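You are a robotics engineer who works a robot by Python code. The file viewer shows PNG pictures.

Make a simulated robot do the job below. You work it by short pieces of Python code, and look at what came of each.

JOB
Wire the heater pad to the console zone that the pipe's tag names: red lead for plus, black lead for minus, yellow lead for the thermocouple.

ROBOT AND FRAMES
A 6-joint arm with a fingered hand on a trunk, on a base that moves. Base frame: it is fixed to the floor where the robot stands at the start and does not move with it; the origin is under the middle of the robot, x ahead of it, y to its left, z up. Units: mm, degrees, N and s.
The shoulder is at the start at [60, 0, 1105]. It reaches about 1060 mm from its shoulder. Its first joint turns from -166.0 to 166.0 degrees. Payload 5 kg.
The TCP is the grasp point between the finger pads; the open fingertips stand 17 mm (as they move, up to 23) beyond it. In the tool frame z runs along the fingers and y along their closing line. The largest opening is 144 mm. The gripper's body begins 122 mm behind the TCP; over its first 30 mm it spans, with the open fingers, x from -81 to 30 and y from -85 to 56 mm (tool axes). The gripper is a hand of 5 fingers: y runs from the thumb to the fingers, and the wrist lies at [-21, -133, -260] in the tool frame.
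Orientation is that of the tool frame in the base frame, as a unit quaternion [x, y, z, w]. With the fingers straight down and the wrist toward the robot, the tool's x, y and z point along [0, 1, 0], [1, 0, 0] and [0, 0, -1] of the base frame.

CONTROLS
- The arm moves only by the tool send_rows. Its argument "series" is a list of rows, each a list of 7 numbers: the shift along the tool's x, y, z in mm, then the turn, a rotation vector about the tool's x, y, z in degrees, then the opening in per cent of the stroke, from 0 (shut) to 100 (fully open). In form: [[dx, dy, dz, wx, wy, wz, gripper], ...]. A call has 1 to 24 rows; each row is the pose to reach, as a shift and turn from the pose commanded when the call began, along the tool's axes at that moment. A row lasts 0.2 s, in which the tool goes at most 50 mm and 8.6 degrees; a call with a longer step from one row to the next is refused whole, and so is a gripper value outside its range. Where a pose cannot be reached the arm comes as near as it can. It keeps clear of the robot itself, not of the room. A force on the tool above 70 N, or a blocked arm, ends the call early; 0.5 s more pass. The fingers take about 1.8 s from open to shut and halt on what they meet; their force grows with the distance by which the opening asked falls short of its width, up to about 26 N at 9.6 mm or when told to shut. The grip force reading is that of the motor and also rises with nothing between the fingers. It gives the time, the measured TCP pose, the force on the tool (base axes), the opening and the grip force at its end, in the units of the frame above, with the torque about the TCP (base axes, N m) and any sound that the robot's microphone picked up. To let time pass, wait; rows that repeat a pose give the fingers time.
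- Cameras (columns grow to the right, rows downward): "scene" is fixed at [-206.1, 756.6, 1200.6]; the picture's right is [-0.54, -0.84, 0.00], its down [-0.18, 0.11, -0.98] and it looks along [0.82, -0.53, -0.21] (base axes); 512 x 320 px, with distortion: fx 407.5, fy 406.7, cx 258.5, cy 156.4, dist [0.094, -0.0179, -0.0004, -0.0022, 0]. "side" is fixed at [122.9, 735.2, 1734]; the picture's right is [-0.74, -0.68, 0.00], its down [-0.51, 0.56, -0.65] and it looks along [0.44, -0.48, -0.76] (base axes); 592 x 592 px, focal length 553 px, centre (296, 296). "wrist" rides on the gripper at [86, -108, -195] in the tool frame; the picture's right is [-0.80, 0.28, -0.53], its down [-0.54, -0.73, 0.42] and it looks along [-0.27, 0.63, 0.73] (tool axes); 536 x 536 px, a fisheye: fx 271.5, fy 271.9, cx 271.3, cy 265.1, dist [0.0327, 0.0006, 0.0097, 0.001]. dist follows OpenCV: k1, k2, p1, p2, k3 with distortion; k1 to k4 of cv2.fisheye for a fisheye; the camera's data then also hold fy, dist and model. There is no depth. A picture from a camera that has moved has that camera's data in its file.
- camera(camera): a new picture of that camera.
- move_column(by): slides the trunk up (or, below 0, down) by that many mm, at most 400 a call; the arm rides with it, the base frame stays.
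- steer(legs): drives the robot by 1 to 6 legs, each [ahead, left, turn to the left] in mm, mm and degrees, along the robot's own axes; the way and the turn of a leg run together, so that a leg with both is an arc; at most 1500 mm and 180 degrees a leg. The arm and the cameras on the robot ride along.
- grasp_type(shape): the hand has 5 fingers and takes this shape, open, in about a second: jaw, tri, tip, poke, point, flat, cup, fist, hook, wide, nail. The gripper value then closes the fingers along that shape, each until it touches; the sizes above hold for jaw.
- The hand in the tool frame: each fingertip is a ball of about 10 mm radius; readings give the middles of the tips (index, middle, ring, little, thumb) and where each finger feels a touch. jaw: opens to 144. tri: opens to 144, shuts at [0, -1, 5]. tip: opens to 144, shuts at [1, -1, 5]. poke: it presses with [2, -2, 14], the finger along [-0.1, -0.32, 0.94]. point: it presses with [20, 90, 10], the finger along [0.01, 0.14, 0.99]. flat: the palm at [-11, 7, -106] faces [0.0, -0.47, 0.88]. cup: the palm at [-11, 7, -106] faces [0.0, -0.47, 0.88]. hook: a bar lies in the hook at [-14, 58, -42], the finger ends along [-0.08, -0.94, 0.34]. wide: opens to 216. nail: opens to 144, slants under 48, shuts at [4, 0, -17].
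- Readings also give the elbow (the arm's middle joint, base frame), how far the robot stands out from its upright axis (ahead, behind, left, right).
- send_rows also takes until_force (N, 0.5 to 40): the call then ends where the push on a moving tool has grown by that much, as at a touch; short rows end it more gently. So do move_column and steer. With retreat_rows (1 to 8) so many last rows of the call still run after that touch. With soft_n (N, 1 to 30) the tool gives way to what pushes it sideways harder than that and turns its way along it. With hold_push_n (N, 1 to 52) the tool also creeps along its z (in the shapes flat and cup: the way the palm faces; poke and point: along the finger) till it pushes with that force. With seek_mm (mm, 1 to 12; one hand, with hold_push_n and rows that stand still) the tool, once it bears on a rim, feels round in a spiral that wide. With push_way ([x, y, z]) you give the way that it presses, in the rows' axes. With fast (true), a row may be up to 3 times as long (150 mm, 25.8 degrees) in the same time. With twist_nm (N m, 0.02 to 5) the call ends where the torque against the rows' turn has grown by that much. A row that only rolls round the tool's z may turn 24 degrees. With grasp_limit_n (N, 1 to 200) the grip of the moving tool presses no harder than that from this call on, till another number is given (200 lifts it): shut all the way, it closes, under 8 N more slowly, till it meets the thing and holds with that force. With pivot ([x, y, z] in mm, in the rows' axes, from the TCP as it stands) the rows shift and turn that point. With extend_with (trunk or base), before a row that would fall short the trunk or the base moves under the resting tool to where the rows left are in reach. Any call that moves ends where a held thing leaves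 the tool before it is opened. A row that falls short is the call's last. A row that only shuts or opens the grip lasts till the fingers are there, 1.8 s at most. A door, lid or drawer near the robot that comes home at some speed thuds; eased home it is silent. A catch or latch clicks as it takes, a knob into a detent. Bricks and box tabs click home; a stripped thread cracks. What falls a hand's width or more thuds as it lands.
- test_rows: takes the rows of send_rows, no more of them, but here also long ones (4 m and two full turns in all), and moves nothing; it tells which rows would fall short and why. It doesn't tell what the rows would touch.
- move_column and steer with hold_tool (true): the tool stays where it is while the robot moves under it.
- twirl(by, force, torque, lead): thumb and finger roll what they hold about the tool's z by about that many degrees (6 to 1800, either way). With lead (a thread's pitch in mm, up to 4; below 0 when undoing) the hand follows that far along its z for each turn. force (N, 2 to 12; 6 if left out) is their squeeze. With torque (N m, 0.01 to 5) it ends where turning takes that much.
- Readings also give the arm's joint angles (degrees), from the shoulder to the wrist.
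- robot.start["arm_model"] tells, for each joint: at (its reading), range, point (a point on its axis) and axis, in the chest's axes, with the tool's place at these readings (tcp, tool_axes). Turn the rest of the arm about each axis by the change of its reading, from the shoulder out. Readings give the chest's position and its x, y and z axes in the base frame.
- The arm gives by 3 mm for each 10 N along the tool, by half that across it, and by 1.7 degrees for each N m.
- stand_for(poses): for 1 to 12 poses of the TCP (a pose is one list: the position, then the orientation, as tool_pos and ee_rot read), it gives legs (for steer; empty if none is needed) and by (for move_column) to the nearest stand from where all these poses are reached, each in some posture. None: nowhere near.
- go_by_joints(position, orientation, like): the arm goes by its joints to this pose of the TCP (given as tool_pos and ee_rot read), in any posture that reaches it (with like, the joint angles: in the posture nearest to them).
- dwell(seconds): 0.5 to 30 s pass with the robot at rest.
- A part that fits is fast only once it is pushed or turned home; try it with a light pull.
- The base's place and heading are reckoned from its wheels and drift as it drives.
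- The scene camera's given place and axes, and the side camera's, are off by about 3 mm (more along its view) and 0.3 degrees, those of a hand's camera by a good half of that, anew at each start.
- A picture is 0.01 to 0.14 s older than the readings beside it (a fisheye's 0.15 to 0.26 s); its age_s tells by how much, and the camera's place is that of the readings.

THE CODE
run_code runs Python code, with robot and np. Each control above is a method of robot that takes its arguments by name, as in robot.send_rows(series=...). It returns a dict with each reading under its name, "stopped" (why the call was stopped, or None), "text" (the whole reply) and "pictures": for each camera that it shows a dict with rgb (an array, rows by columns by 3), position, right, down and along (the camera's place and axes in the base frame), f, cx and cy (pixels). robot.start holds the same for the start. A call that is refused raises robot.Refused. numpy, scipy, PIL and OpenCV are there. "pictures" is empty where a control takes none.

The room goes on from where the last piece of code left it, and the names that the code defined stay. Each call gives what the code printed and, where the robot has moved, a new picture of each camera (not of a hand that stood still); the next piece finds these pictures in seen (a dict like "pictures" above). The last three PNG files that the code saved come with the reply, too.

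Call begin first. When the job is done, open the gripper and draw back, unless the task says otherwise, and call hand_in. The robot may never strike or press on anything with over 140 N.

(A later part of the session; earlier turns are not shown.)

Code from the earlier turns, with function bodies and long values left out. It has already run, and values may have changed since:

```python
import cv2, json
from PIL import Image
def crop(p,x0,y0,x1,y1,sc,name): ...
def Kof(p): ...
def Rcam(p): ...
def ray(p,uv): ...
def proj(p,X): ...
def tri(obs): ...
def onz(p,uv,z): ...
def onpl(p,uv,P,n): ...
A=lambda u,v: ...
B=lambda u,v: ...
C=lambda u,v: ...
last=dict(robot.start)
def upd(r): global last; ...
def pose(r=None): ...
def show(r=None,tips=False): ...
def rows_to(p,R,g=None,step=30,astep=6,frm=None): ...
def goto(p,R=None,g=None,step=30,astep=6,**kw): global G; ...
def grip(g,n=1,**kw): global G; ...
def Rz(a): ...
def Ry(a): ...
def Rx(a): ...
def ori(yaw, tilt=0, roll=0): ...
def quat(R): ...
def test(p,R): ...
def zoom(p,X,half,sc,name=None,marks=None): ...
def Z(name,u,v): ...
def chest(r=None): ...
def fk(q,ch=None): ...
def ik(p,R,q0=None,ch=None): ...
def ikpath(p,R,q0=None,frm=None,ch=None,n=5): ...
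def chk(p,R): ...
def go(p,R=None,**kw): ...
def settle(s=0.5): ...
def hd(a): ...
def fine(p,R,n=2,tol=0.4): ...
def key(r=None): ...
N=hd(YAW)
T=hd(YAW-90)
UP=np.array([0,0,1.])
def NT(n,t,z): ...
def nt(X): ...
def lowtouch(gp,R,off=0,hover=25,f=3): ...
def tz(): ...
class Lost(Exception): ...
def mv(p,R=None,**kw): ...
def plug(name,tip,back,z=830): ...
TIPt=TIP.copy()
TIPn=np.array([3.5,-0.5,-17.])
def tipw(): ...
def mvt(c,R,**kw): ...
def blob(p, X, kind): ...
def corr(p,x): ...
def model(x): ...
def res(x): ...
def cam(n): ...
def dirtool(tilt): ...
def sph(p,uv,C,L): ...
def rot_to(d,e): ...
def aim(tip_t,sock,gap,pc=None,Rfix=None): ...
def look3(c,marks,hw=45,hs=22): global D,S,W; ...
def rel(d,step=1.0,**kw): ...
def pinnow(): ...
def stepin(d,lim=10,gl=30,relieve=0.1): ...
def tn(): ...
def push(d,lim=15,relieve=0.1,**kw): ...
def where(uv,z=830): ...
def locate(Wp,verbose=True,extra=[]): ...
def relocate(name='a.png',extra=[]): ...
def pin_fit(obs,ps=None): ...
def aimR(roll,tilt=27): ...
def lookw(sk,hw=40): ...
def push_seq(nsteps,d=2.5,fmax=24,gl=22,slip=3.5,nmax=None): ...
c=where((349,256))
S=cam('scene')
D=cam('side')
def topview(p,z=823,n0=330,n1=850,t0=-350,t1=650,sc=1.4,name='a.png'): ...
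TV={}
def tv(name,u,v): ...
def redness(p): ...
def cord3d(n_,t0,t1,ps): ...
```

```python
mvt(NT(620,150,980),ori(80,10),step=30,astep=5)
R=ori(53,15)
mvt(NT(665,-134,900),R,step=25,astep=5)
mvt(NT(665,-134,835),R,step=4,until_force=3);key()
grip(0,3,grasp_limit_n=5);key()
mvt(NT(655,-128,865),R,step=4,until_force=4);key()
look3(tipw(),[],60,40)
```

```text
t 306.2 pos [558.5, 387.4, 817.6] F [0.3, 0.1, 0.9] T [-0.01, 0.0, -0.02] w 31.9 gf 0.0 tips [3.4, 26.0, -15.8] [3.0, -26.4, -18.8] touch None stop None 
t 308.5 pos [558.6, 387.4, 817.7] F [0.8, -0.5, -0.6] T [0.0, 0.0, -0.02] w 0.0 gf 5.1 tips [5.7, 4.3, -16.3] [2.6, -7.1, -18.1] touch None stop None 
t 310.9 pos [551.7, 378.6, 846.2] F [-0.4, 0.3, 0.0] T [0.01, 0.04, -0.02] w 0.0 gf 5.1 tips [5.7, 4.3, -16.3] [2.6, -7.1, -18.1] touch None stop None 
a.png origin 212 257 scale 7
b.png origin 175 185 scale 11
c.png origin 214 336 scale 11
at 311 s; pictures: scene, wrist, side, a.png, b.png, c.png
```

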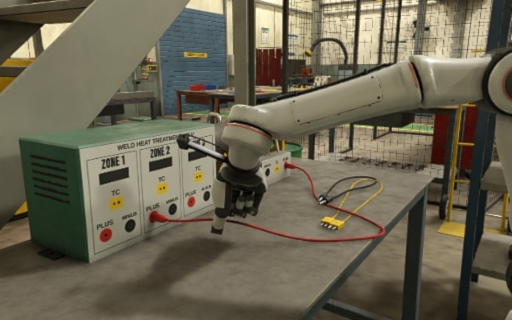

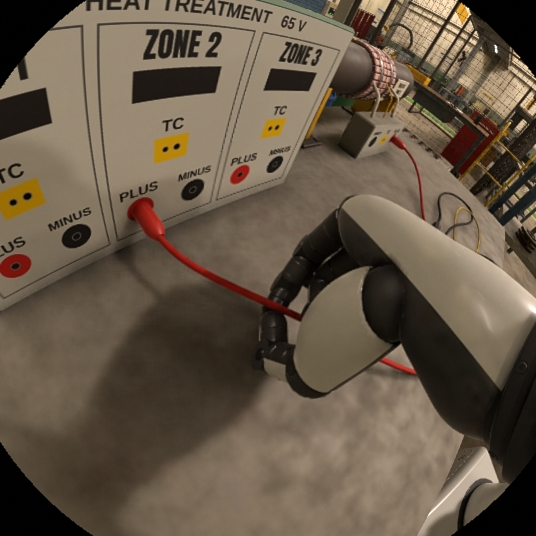

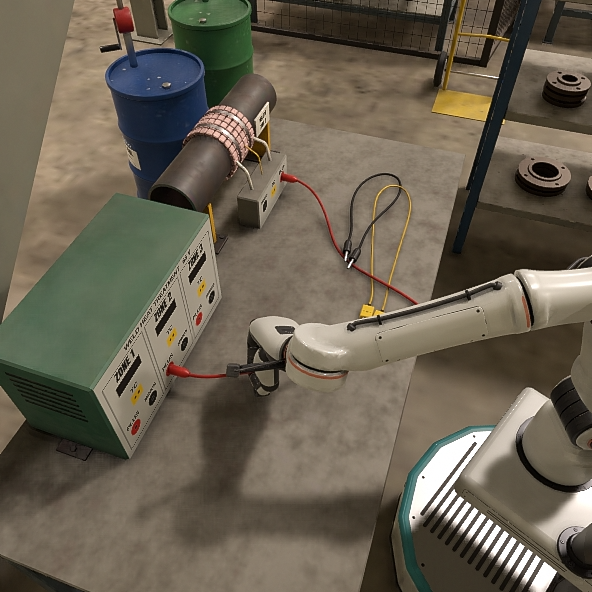

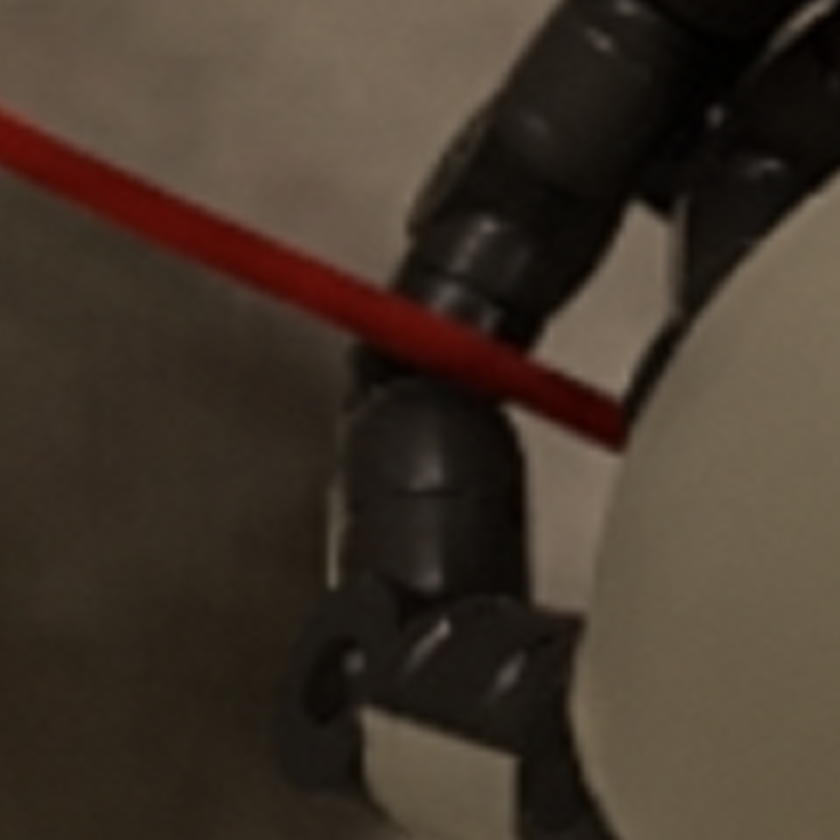

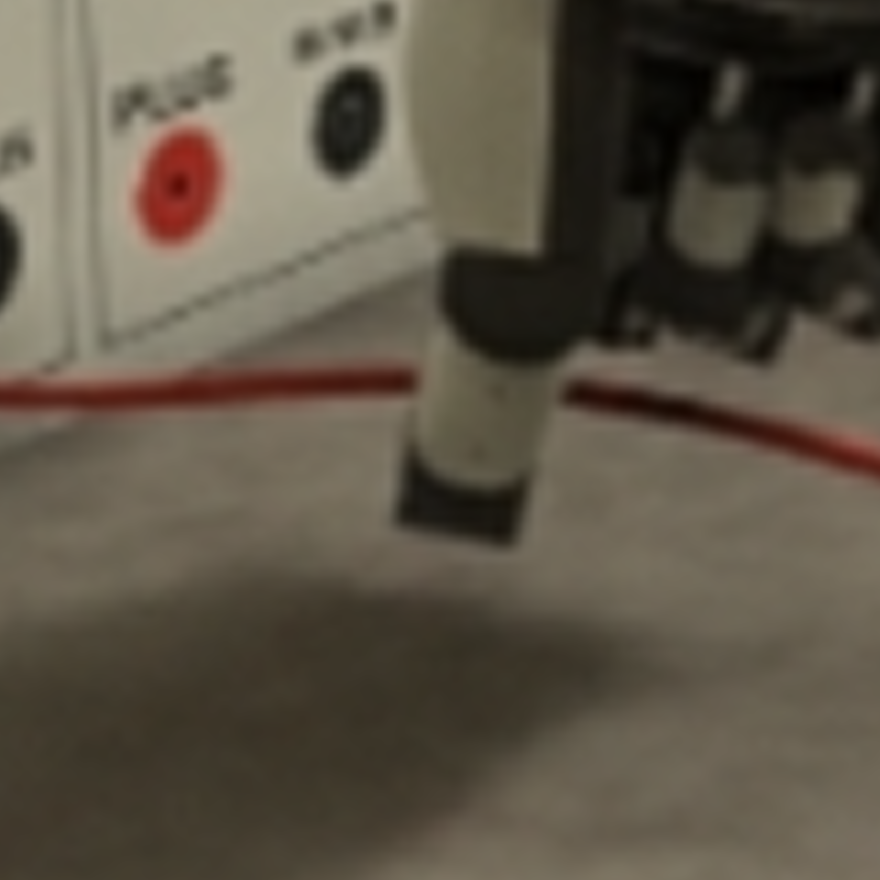

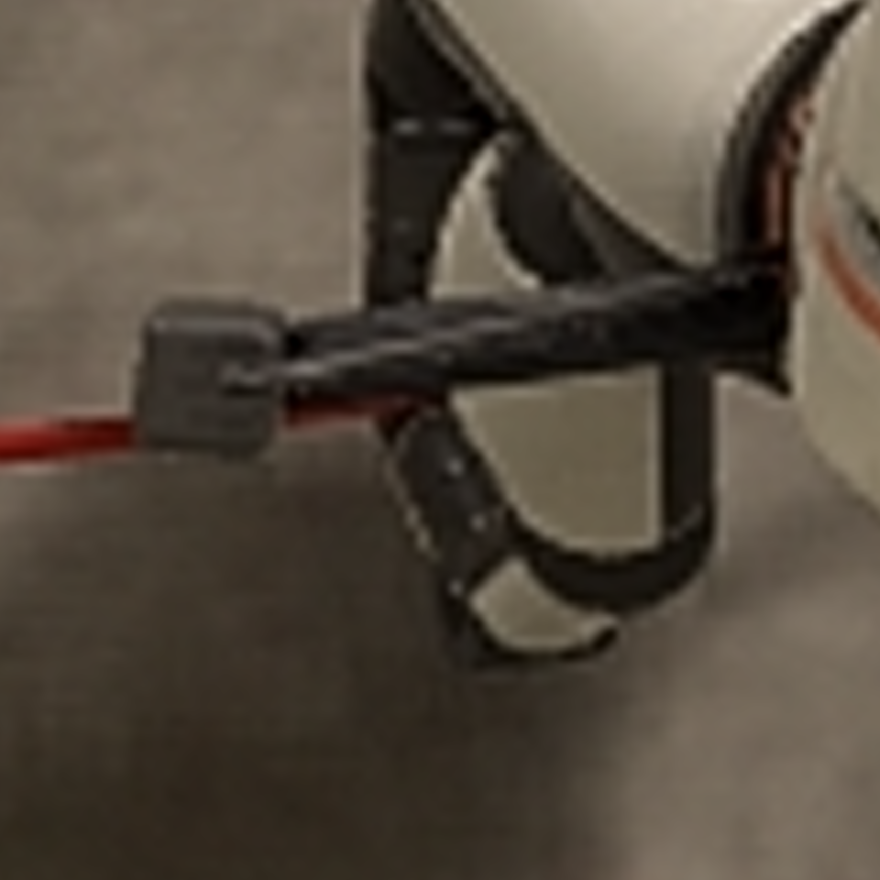

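```python
mvt(NT(560,-65,885),ori(60,10),step=10,until_force=5);key()
mvt(NT(480,10,915),ori(70,5),step=10,until_force=5);key()
mvt(NT(450,100,945),ori(90,0),step=10,until_force=5);key()
```

```text
t 316.0 pos [486.7, 283.2, 868.0] F [0.7, -0.8, -0.2] T [0.01, 0.03, 0.03] w 0.0 gf 4.8 tips [5.7, 4.3, -16.3] [2.6, -7.1, -18.1] touch None stop None 
t 321.2 pos [443.7, 180.3, 897.4] F [-0.3, -0.1, -0.1] T [-0.02, -0.01, -0.02] w 0.0 gf 5.1 tips [5.7, 4.3, -16.3] [2.6, -7.1, -18.1] touch None stop None 
would fall short: row 1, 2 (row 1: the arm would meet the robot's body; short by 26.0 mm and 5.0 degrees; the last pose is in reach with the trunk moved by 100.0 mm; with extend_with the robot looks for a place from which the rows are in reach)
fingertips at the last pose, as now bent (base frame): [[460.0, 89.0, 945.0], [451.0, 72.0, 1010.0], [448.0, 49.0, 1020.0], [447.0, 32.0, 1027.0], [447.0, 86.0, 947.0]]
Traceback (most recent call last):
  File "code61", line 4, in <module>
    mvt(NT(450,100,945),ori(90,0),step=10,until_force=5);key()
    ~~~^^^^^^^^^^^^^^^^^^^^^^^^^^^^^^^^^^^^^^^^^^^^^^^^^
  File "code25", line 3, in mvt
    def mvt(c,R,**kw): return mv(np.array(c,float)-R@TIP,R,**kw)
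                              ~~^^^^^^^^^^^^^^^^^^^^^^^^^^^^^^^^
  File "code22", line 4, in mv
    r=go(p,R,**kw)
  File "code11", line 10, in go
    assert chk(p,R),'unreachable'
           ~~~^^^^^
AssertionError: unreachable
at 321 s; pictures: scene, wrist, side
```

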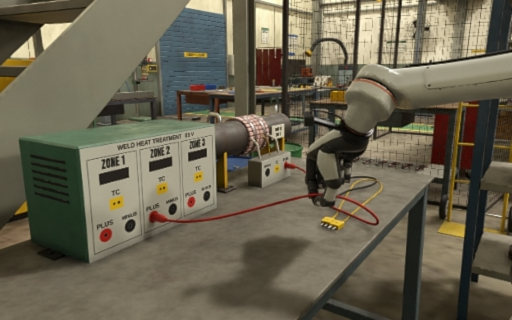

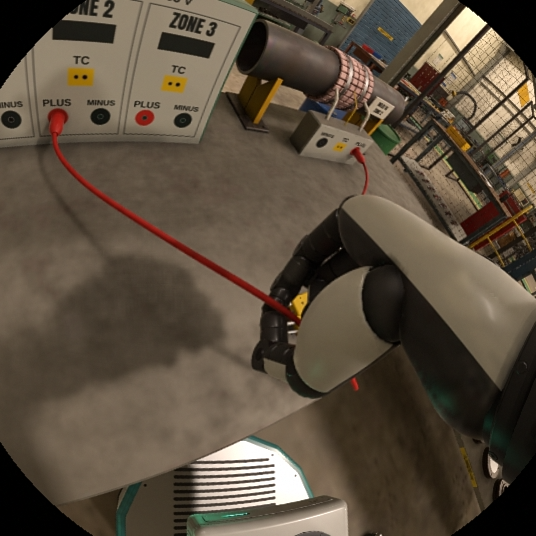

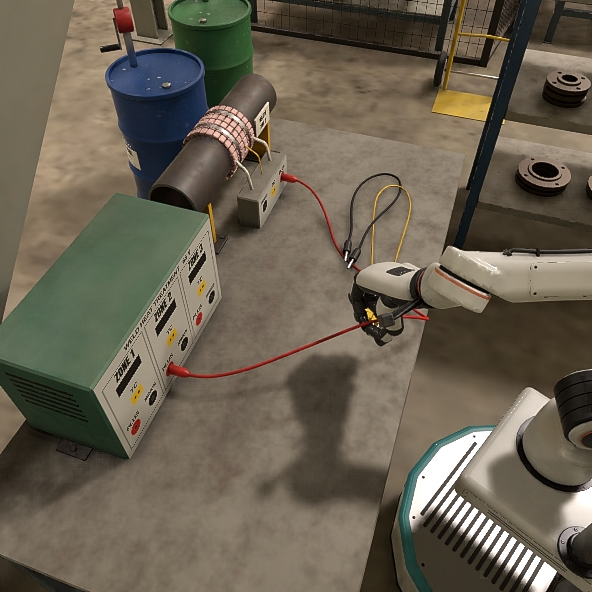

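```python
mvt(NT(520,70,1000),ori(85,5),step=10,until_force=5);key()
mvt(NT(600,70,1040),ori(95,5),step=10,until_force=5);key()
```

```text
t 326.1 pos [508.0, 140.8, 982.1] F [0.9, -0.4, -0.2] T [-0.02, 0.03, 0.04] w 0.0 gf 4.3 tips [5.7, 4.3, -16.3] [2.6, -7.1, -18.1] touch None stop None 
t 330.2 pos [579.2, 172.5, 1023.8] F [0.4, 1.0, -0.8] T [0.03, 0.0, -0.01] w 0.0 gf 4.4 tips [5.7, 4.3, -16.3] [2.6, -7.1, -18.1] touch None stop None
at 330 s; pictures: scene, wrist, side
```

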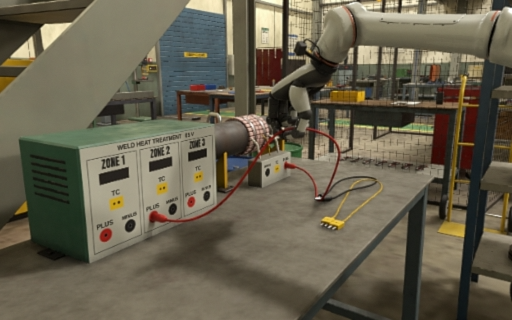

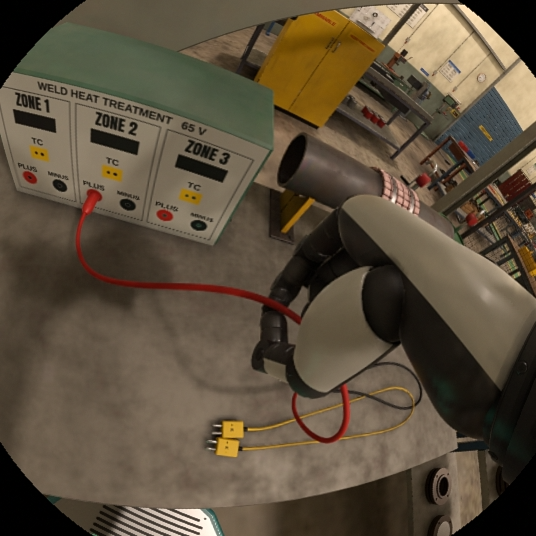

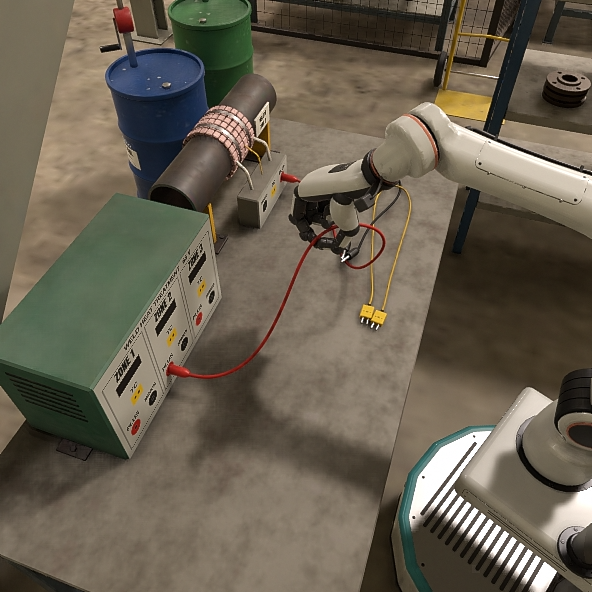

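```python
mvt(NT(610,-60,980),ori(100,10),step=10,until_force=4);key()
mvt(NT(540,-150,880),ori(110,15),step=10,until_force=4);key()
```

```text
t 338.7 pos [534.6, 298.5, 962.4] F [0.5, -0.2, -0.4] T [0.04, -0.04, 0.04] w 0.0 gf 5.0 tips [5.7, 4.3, -16.3] [2.6, -7.1, -18.1] touch None stop None 
t 345.2 pos [433.9, 354.2, 864.2] F [0.1, -0.8, 0.9] T [0.01, 0.01, -0.01] w 0.0 gf 5.1 tips [5.7, 4.3, -16.3] [2.6, -7.1, -18.1] touch None stop None
at 345 s; pictures: scene, wrist, side
```

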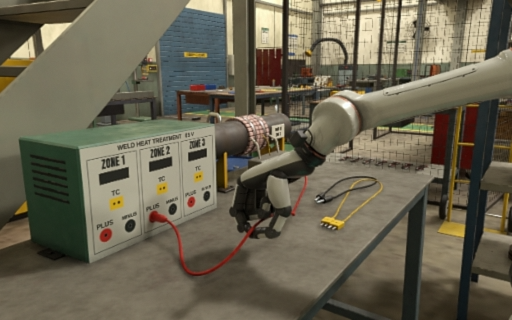

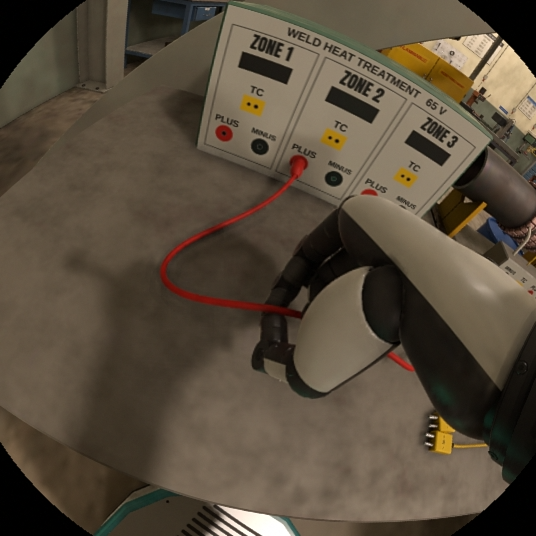

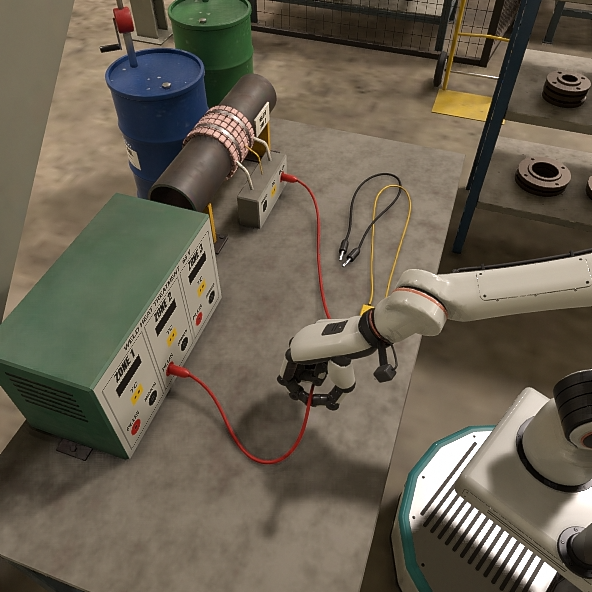

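```python
mvt(NT(540,-140,838),ori(110,15),step=6,until_force=4)
grip(22,2);key()
mvt(NT(540,-140,930),ori(110,15),step=15)
upd(robot.grasp_type(shape='tip'));grip(0,2);TIP=TIPt
mvt(NT(620,200,950),ori(110,10),step=30)
mvt(NT(640,400,900),ori(113,10),step=25);settle()
W=cam('wrist');S=cam('scene');D=cam('side')
topview(D);topview(W,829,460,720,180,480,4,'b.png')
```

```text
t 348.8 pos [440.6, 344.0, 818.7] F [-0.1, -0.3, -0.1] T [0.03, 0.0, 0.0] w 32.1 gf 0.1 tips [3.4, 25.3, -15.4] [2.9, -26.7, -18.0] touch None stop None
at 364 s; pictures: scene, wrist, side, a.png, b.png
```

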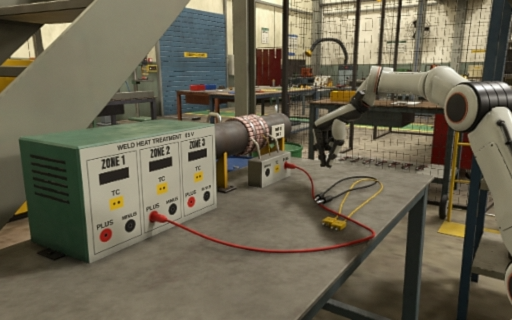

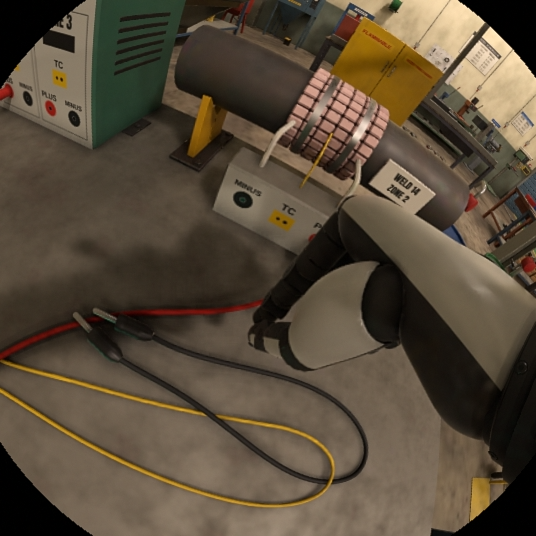

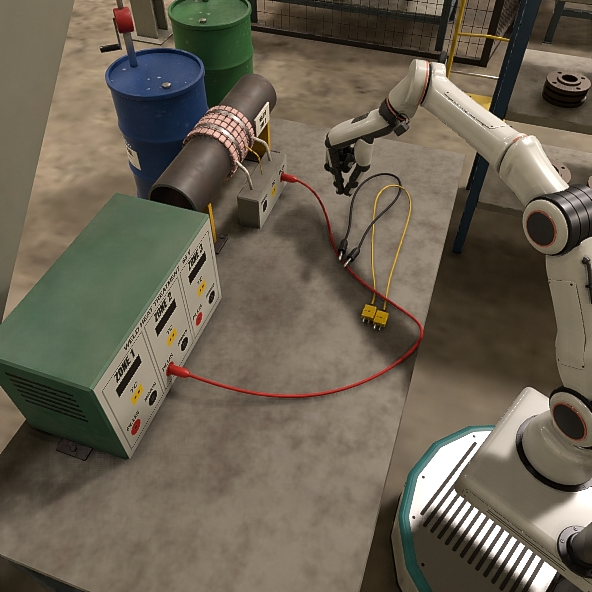

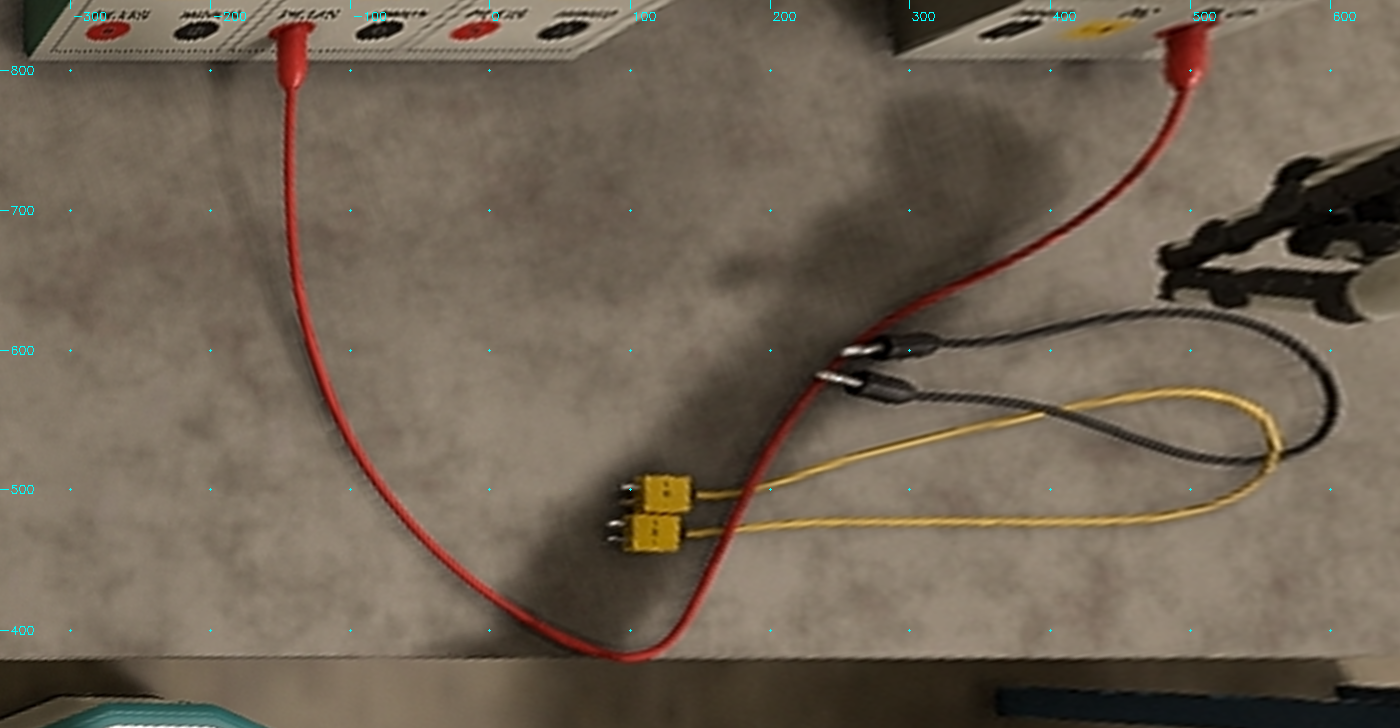

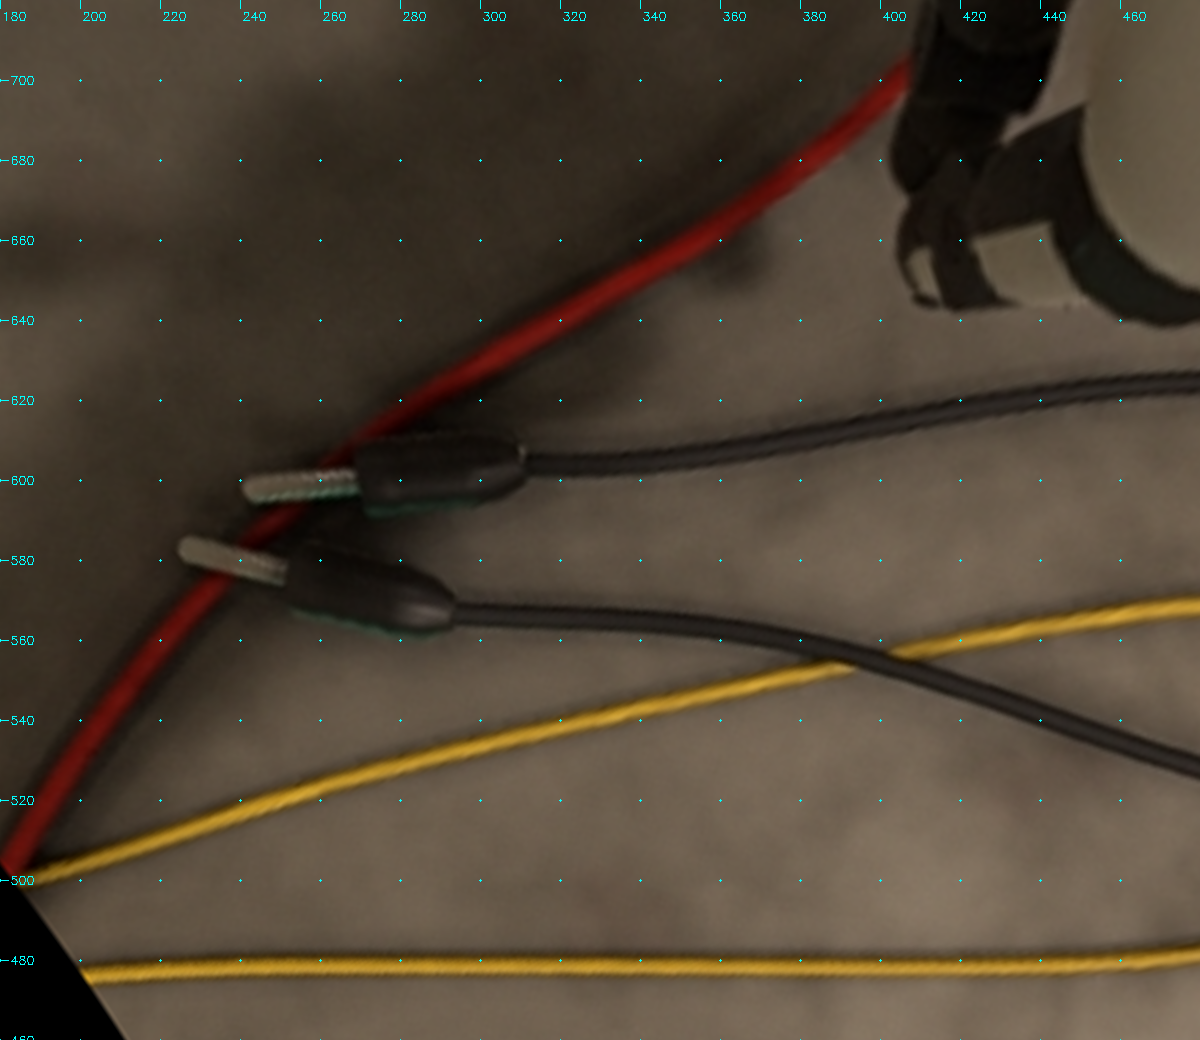

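```python
for n_ in range(750,600,-15): print(cord3d(n_,250,470,[S,D]),cord3d(n_,250,470,[S,D,W]))
```

```text
[750.  438.5 863. ] [750.  441.  859.5]
[735. 434. 859.] [735. 434. 858.]
[720.  420.5 860.5] [720.  445.5 835. ]
[705. 423. 841.] [705. 441. 823.]
[690. 400. 845.] [690. 400. 845.]
[675.  376.5 846. ] [675.  380.5 839.5]
[660. 361. 820.] [660. 355. 830.]
[645.  324.5 831.5] [645.  325.5 827.5]
[630. 296. 831.] [630. 298. 826.]
[615.  270.5 831. ] [615.  275.  826.5]
at 364 s; pictures: none, as the robot has not moved
```

```python
upd(robot.grasp_type(shape='nail'));grip(22,2);TIP=TIPn
R=ori(135,8)
mvt(NT(674,378,890),R,step=15,astep=5)
mvt(NT(674,378,833.5),R,step=4,until_force=3);key()
grip(0,3,grasp_limit_n=5);key()
mvt(NT(668,360,845),R,step=4,until_force=4);key()
look3(tipw(),[],60,40)
```

```text
t 374.9 pos [772.2, -79.3, 814.4] F [-0.1, 0.3, 0.2] T [-0.02, -0.01, 0.03] w 30.6 gf 0.0 tips [2.9, 26.2, -16.0] [3.0, -26.5, -17.5] touch None stop None 
t 377.0 pos [772.7, -78.8, 813.9] F [2.1, 1.0, 0.5] T [-0.01, 0.02, 0.05] w 0.0 gf 4.8 tips [5.1, 7.8, -15.2] [3.4, -14.2, -17.5] touch None stop None 
STOPPED stopped in row 4: the force on the tool changed by as much as was asked; the commanded pose now lies on the row's line, as far along as the tool got
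t 378.4 pos [765.4, -74.3, 821.9] F [4.6, -0.9, 0.5] T [0.01, 0.05, 0.01] w 0.0 gf 5.1 tips [5.1, 7.8, -15.2] [3.1, -13.6, -17.7] touch None stop stopped in row 4: the force on the tool changed by as much as was asked; the commanded pose now lies on the row's line, as far along as the tool got 
Traceback (most recent call last):
  File "code66", line 7, in <module>
    mvt(NT(668,360,845),R,step=4,until_force=4);key()
    ~~~^^^^^^^^^^^^^^^^^^^^^^^^^^^^^^^^^^^^^^^^
  File "code25", line 3, in mvt
    def mvt(c,R,**kw): return mv(np.array(c,float)-R@TIP,R,**kw)
                              ~~^^^^^^^^^^^^^^^^^^^^^^^^^^^^^^^^
  File "code22", line 5, in mv
    if r['stopped']: key();raise Lost(r['stopped'])
                           ^^^^^^^^^^^^^^^^^^^^^^^^
Lost: stopped in row 4: the force on the tool changed by as much as was asked; the commanded pose now lies on the row's line, as far along as the tool got
at 378 s; pictures: scene, wrist, side
```

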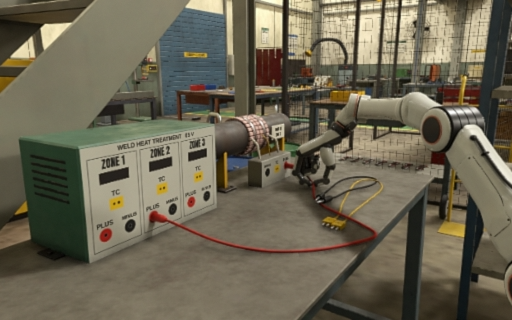

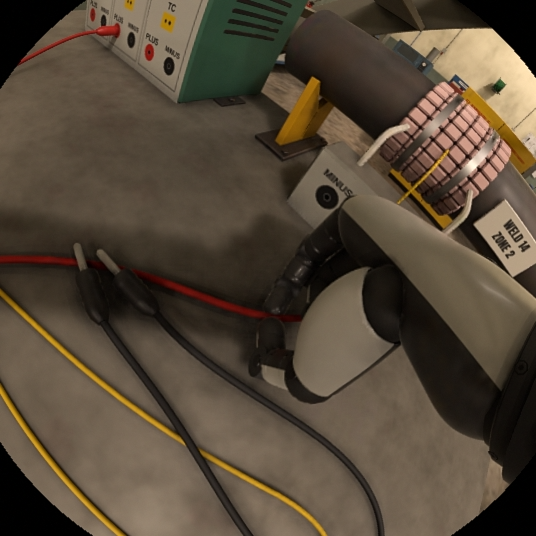

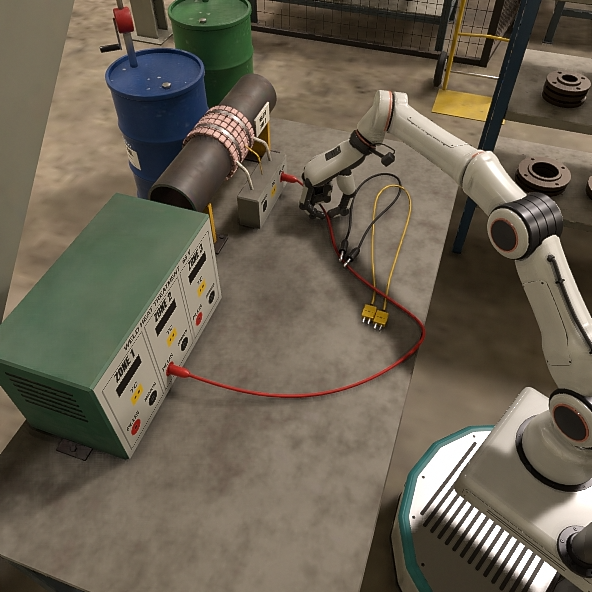

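```python
mvt(NT(675,380,836),R,step=3);grip(24,2);key()
mvt(NT(675,380,875),R,step=8)
R=ori(120,0)
mvt(NT(696,407,875),R,step=8,astep=4);settle()
S=cam('scene');D=cam('side');W=cam('wrist')
mvt(NT(696,407,833),R,step=4,until_force=3);key()
look3(tipw(),[tipw()],60,40)
```

```text
t 380.7 pos [771.4, -79.8, 816.6] F [0.1, 0.3, 0.0] T [-0.02, -0.02, 0.0] w 34.1 gf 0.0 tips [2.0, 28.3, -15.5] [3.8, -28.6, -18.9] touch None stop None 
t 387.8 pos [802.0, -99.4, 815.5] F [0.3, 0.7, 1.3] T [-0.03, -0.03, 0.03] w 34.8 gf 0.1 tips [2.0, 28.3, -15.5] [3.8, -28.6, -18.9] touch [[7.6, 22.8, -5.1], None, None, None, None] stop None 
a.png origin 214 253 scale 7
b.png origin 270 141 scale 11
c.png origin 280 165 scale 11
at 388 s; pictures: scene, wrist, side, a.png, b.png, c.png
```

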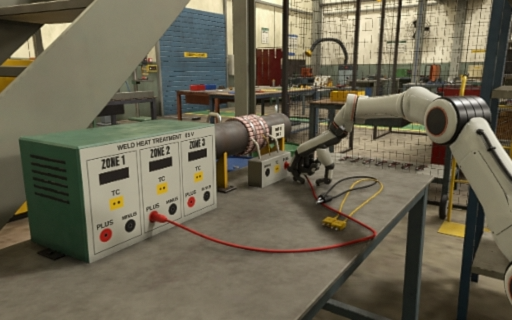

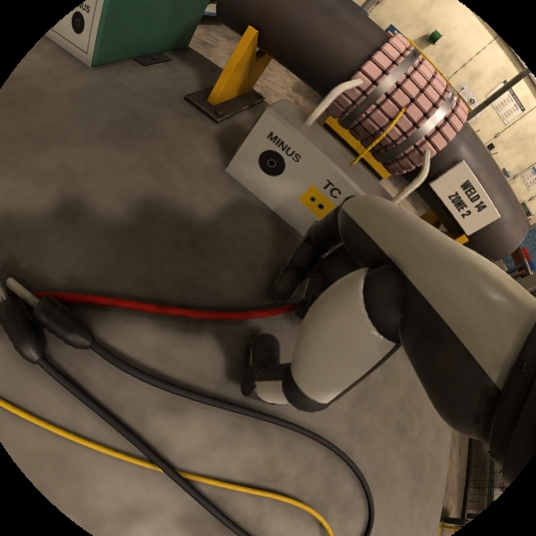

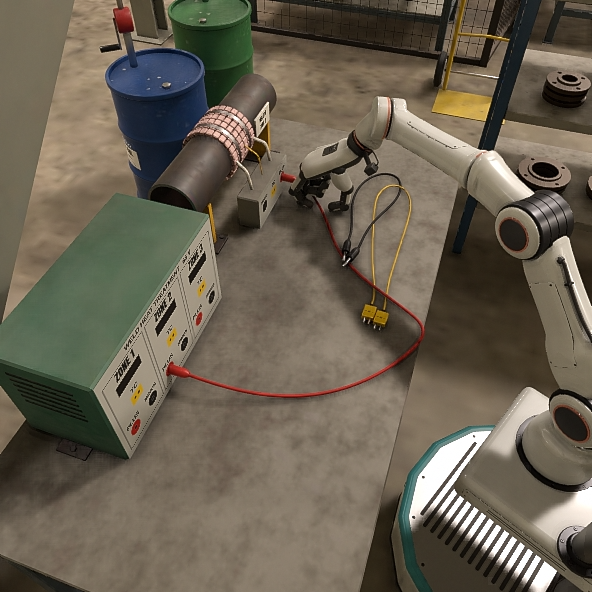

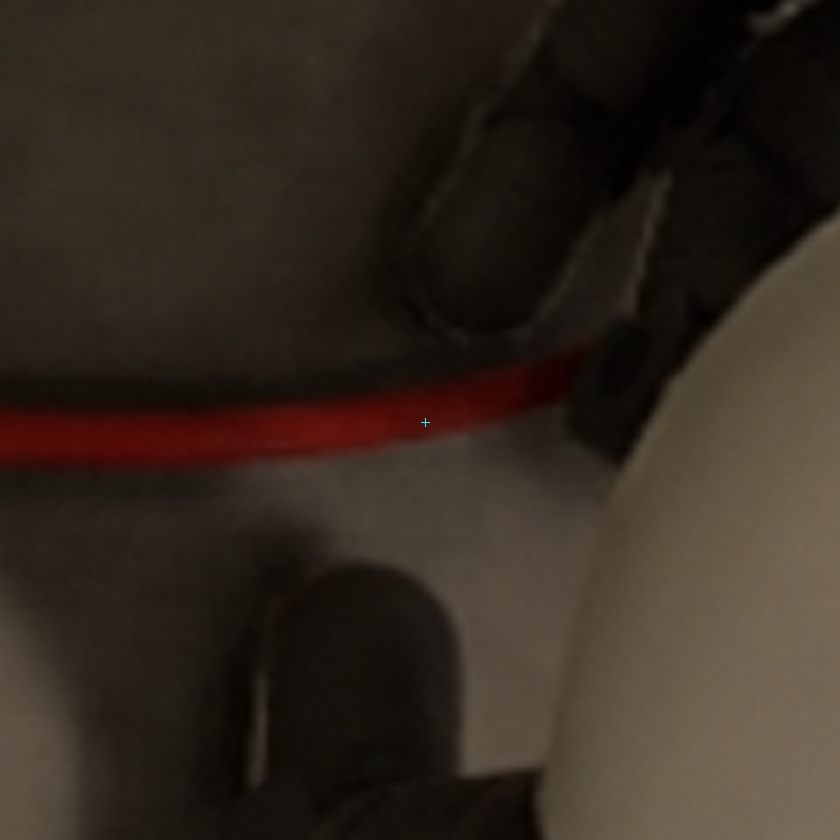

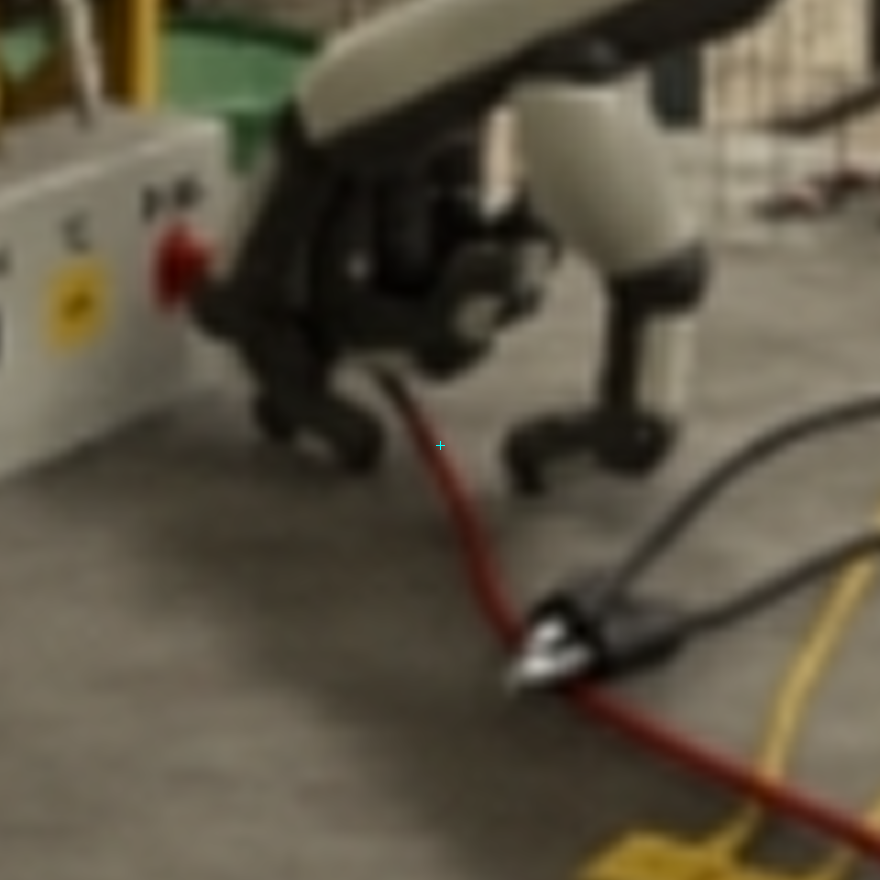

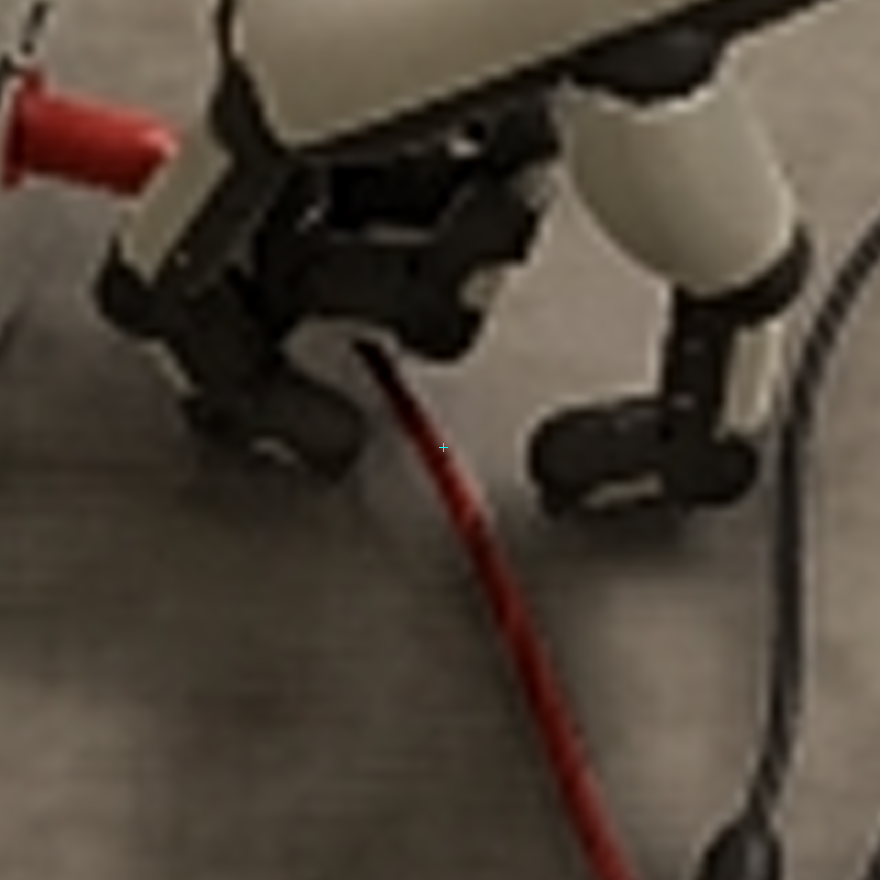

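```python
mvt(NT(690,400,920),R,step=10)
mvt(NT(680,400,930),ori(60,15),step=10,astep=5)
R=ori(0,18)
mvt(NT(699,412,900),R,step=10,astep=5);print(last['joint angles'])
mvt(NT(699,412,834.5),R,step=4,until_force=3);key()
look3(tipw(),[tipw()],60,40)
```

```text
[-2.9, 34.6, 0.0, 58.0, -65.7, 89.9, 78.6]
t 400.0 pos [808.1, -100.2, 816.1] F [-0.6, 0.2, 0.7] T [0.0, 0.0, -0.04] w 34.7 gf 0.0 tips [2.0, 28.3, -15.5] [3.8, -28.6, -18.9] touch None stop None 
a.png origin 212 254 scale 7
b.png origin 269 140 scale 11
c.png origin 279 163 scale 11
at 400 s; pictures: scene, wrist, side, a.png, b.png, c.png
```

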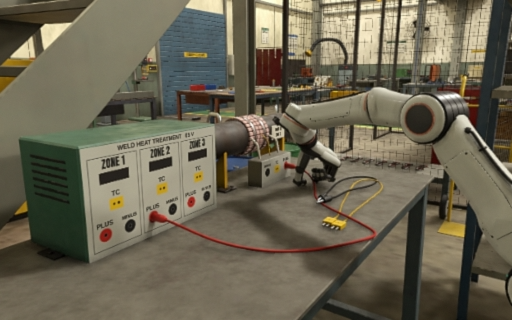

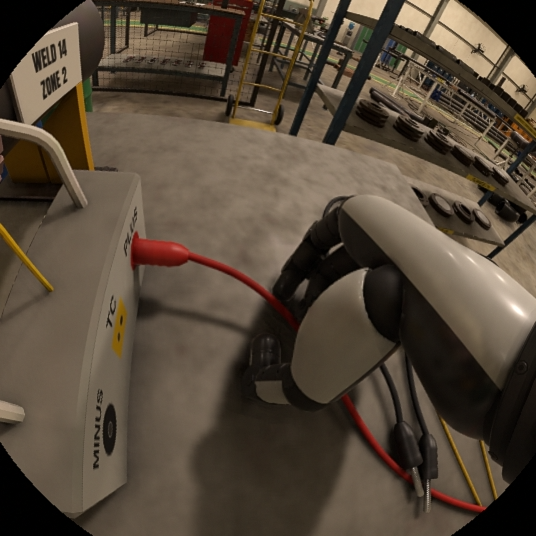

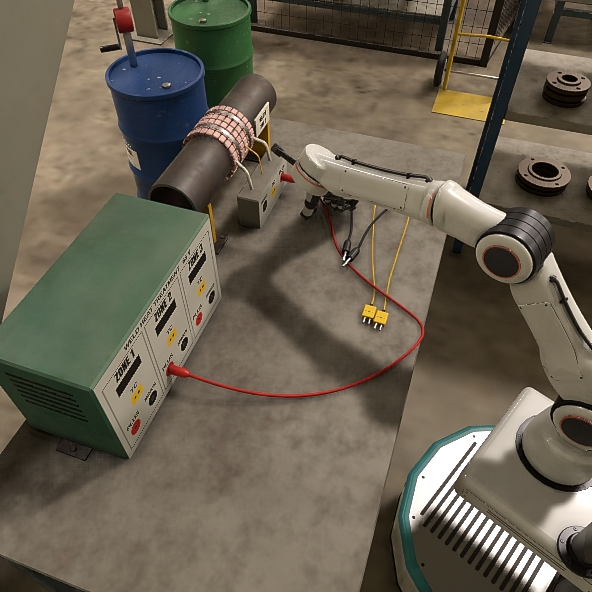

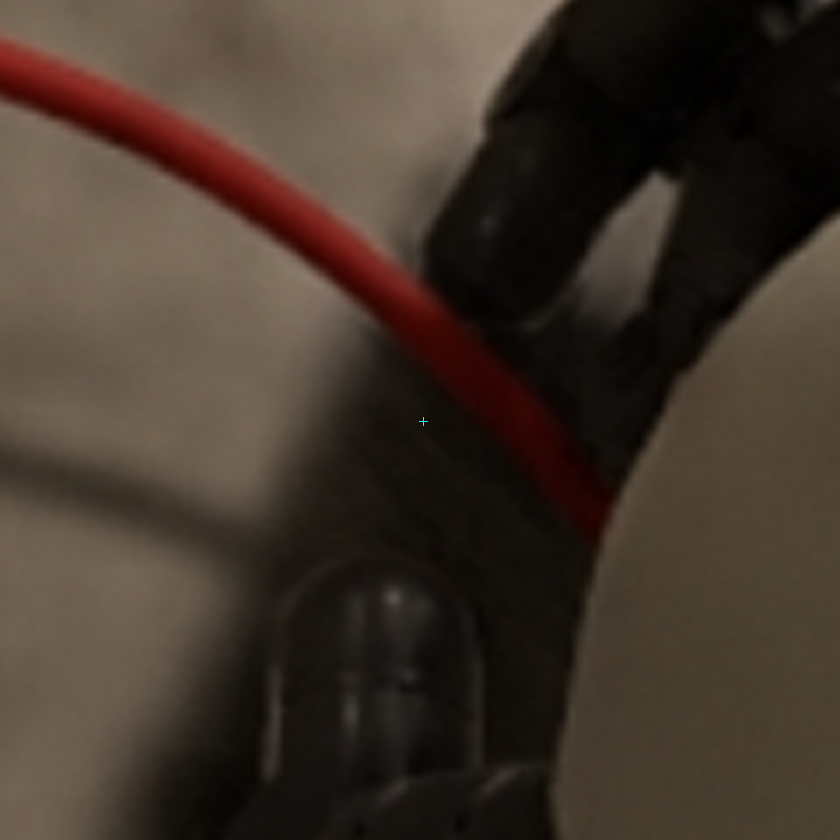

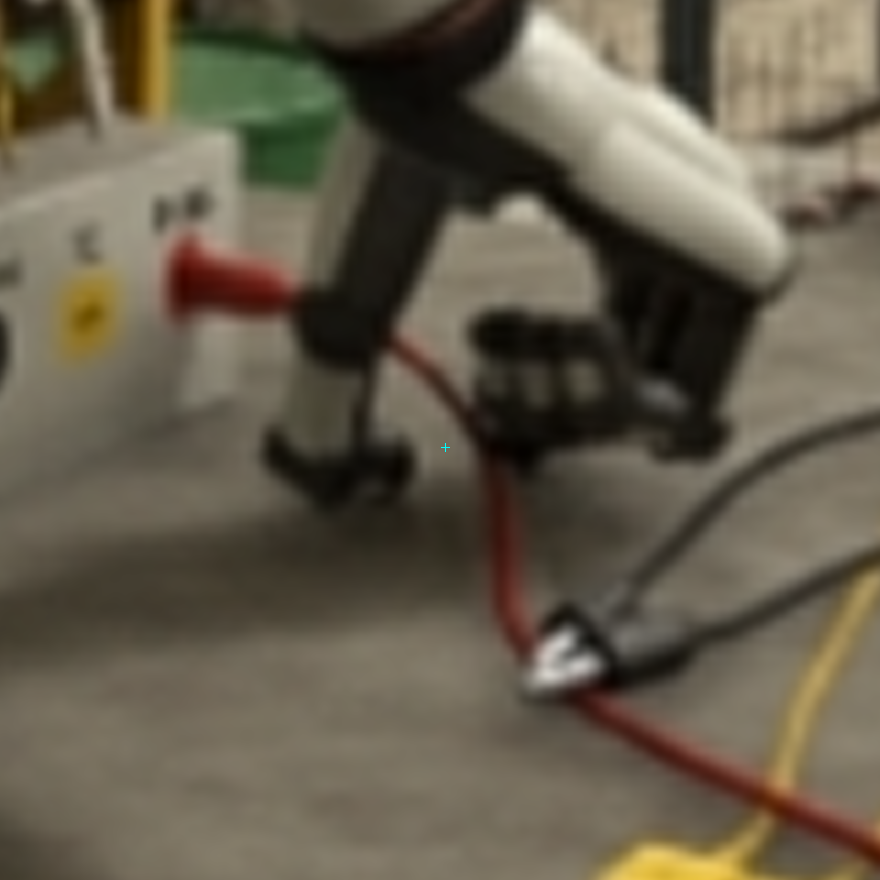

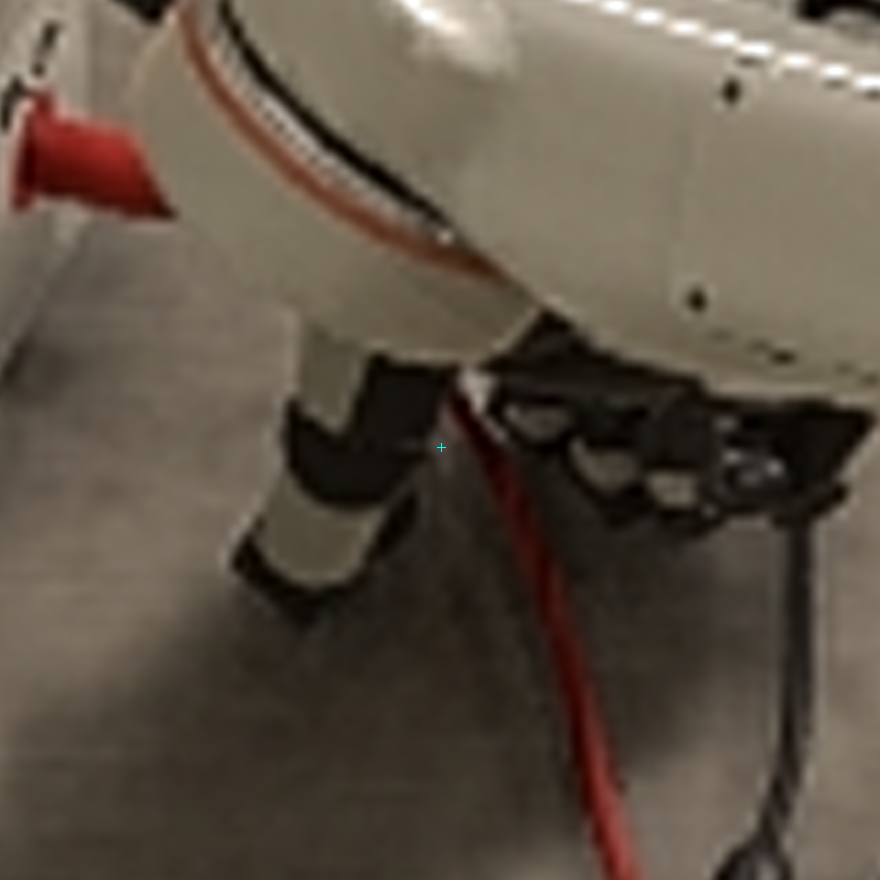

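```python
grip(0,3,grasp_limit_n=5);key()
ft=last['fingertips'];gap=ft[0][1]-ft[4][1];print(gap)
if gap<15:
    mvt(NT(680,380,845),R,step=5,until_force=4);key()
    mvt(NT(670,290,845),R,step=8,until_force=4);key()
    mvt(NT(650,230,850),R,step=8,until_force=4);key()
```

```text
t 402.3 pos [808.1, -100.2, 816.5] F [-0.1, 0.2, 0.4] T [0.01, 0.0, 0.01] w 0.1 gf 5.4 tips [6.2, 5.6, -15.8] [3.6, -10.2, -17.1] touch None stop None 
15.799999999999999
at 402 s; pictures: scene, wrist, side
```

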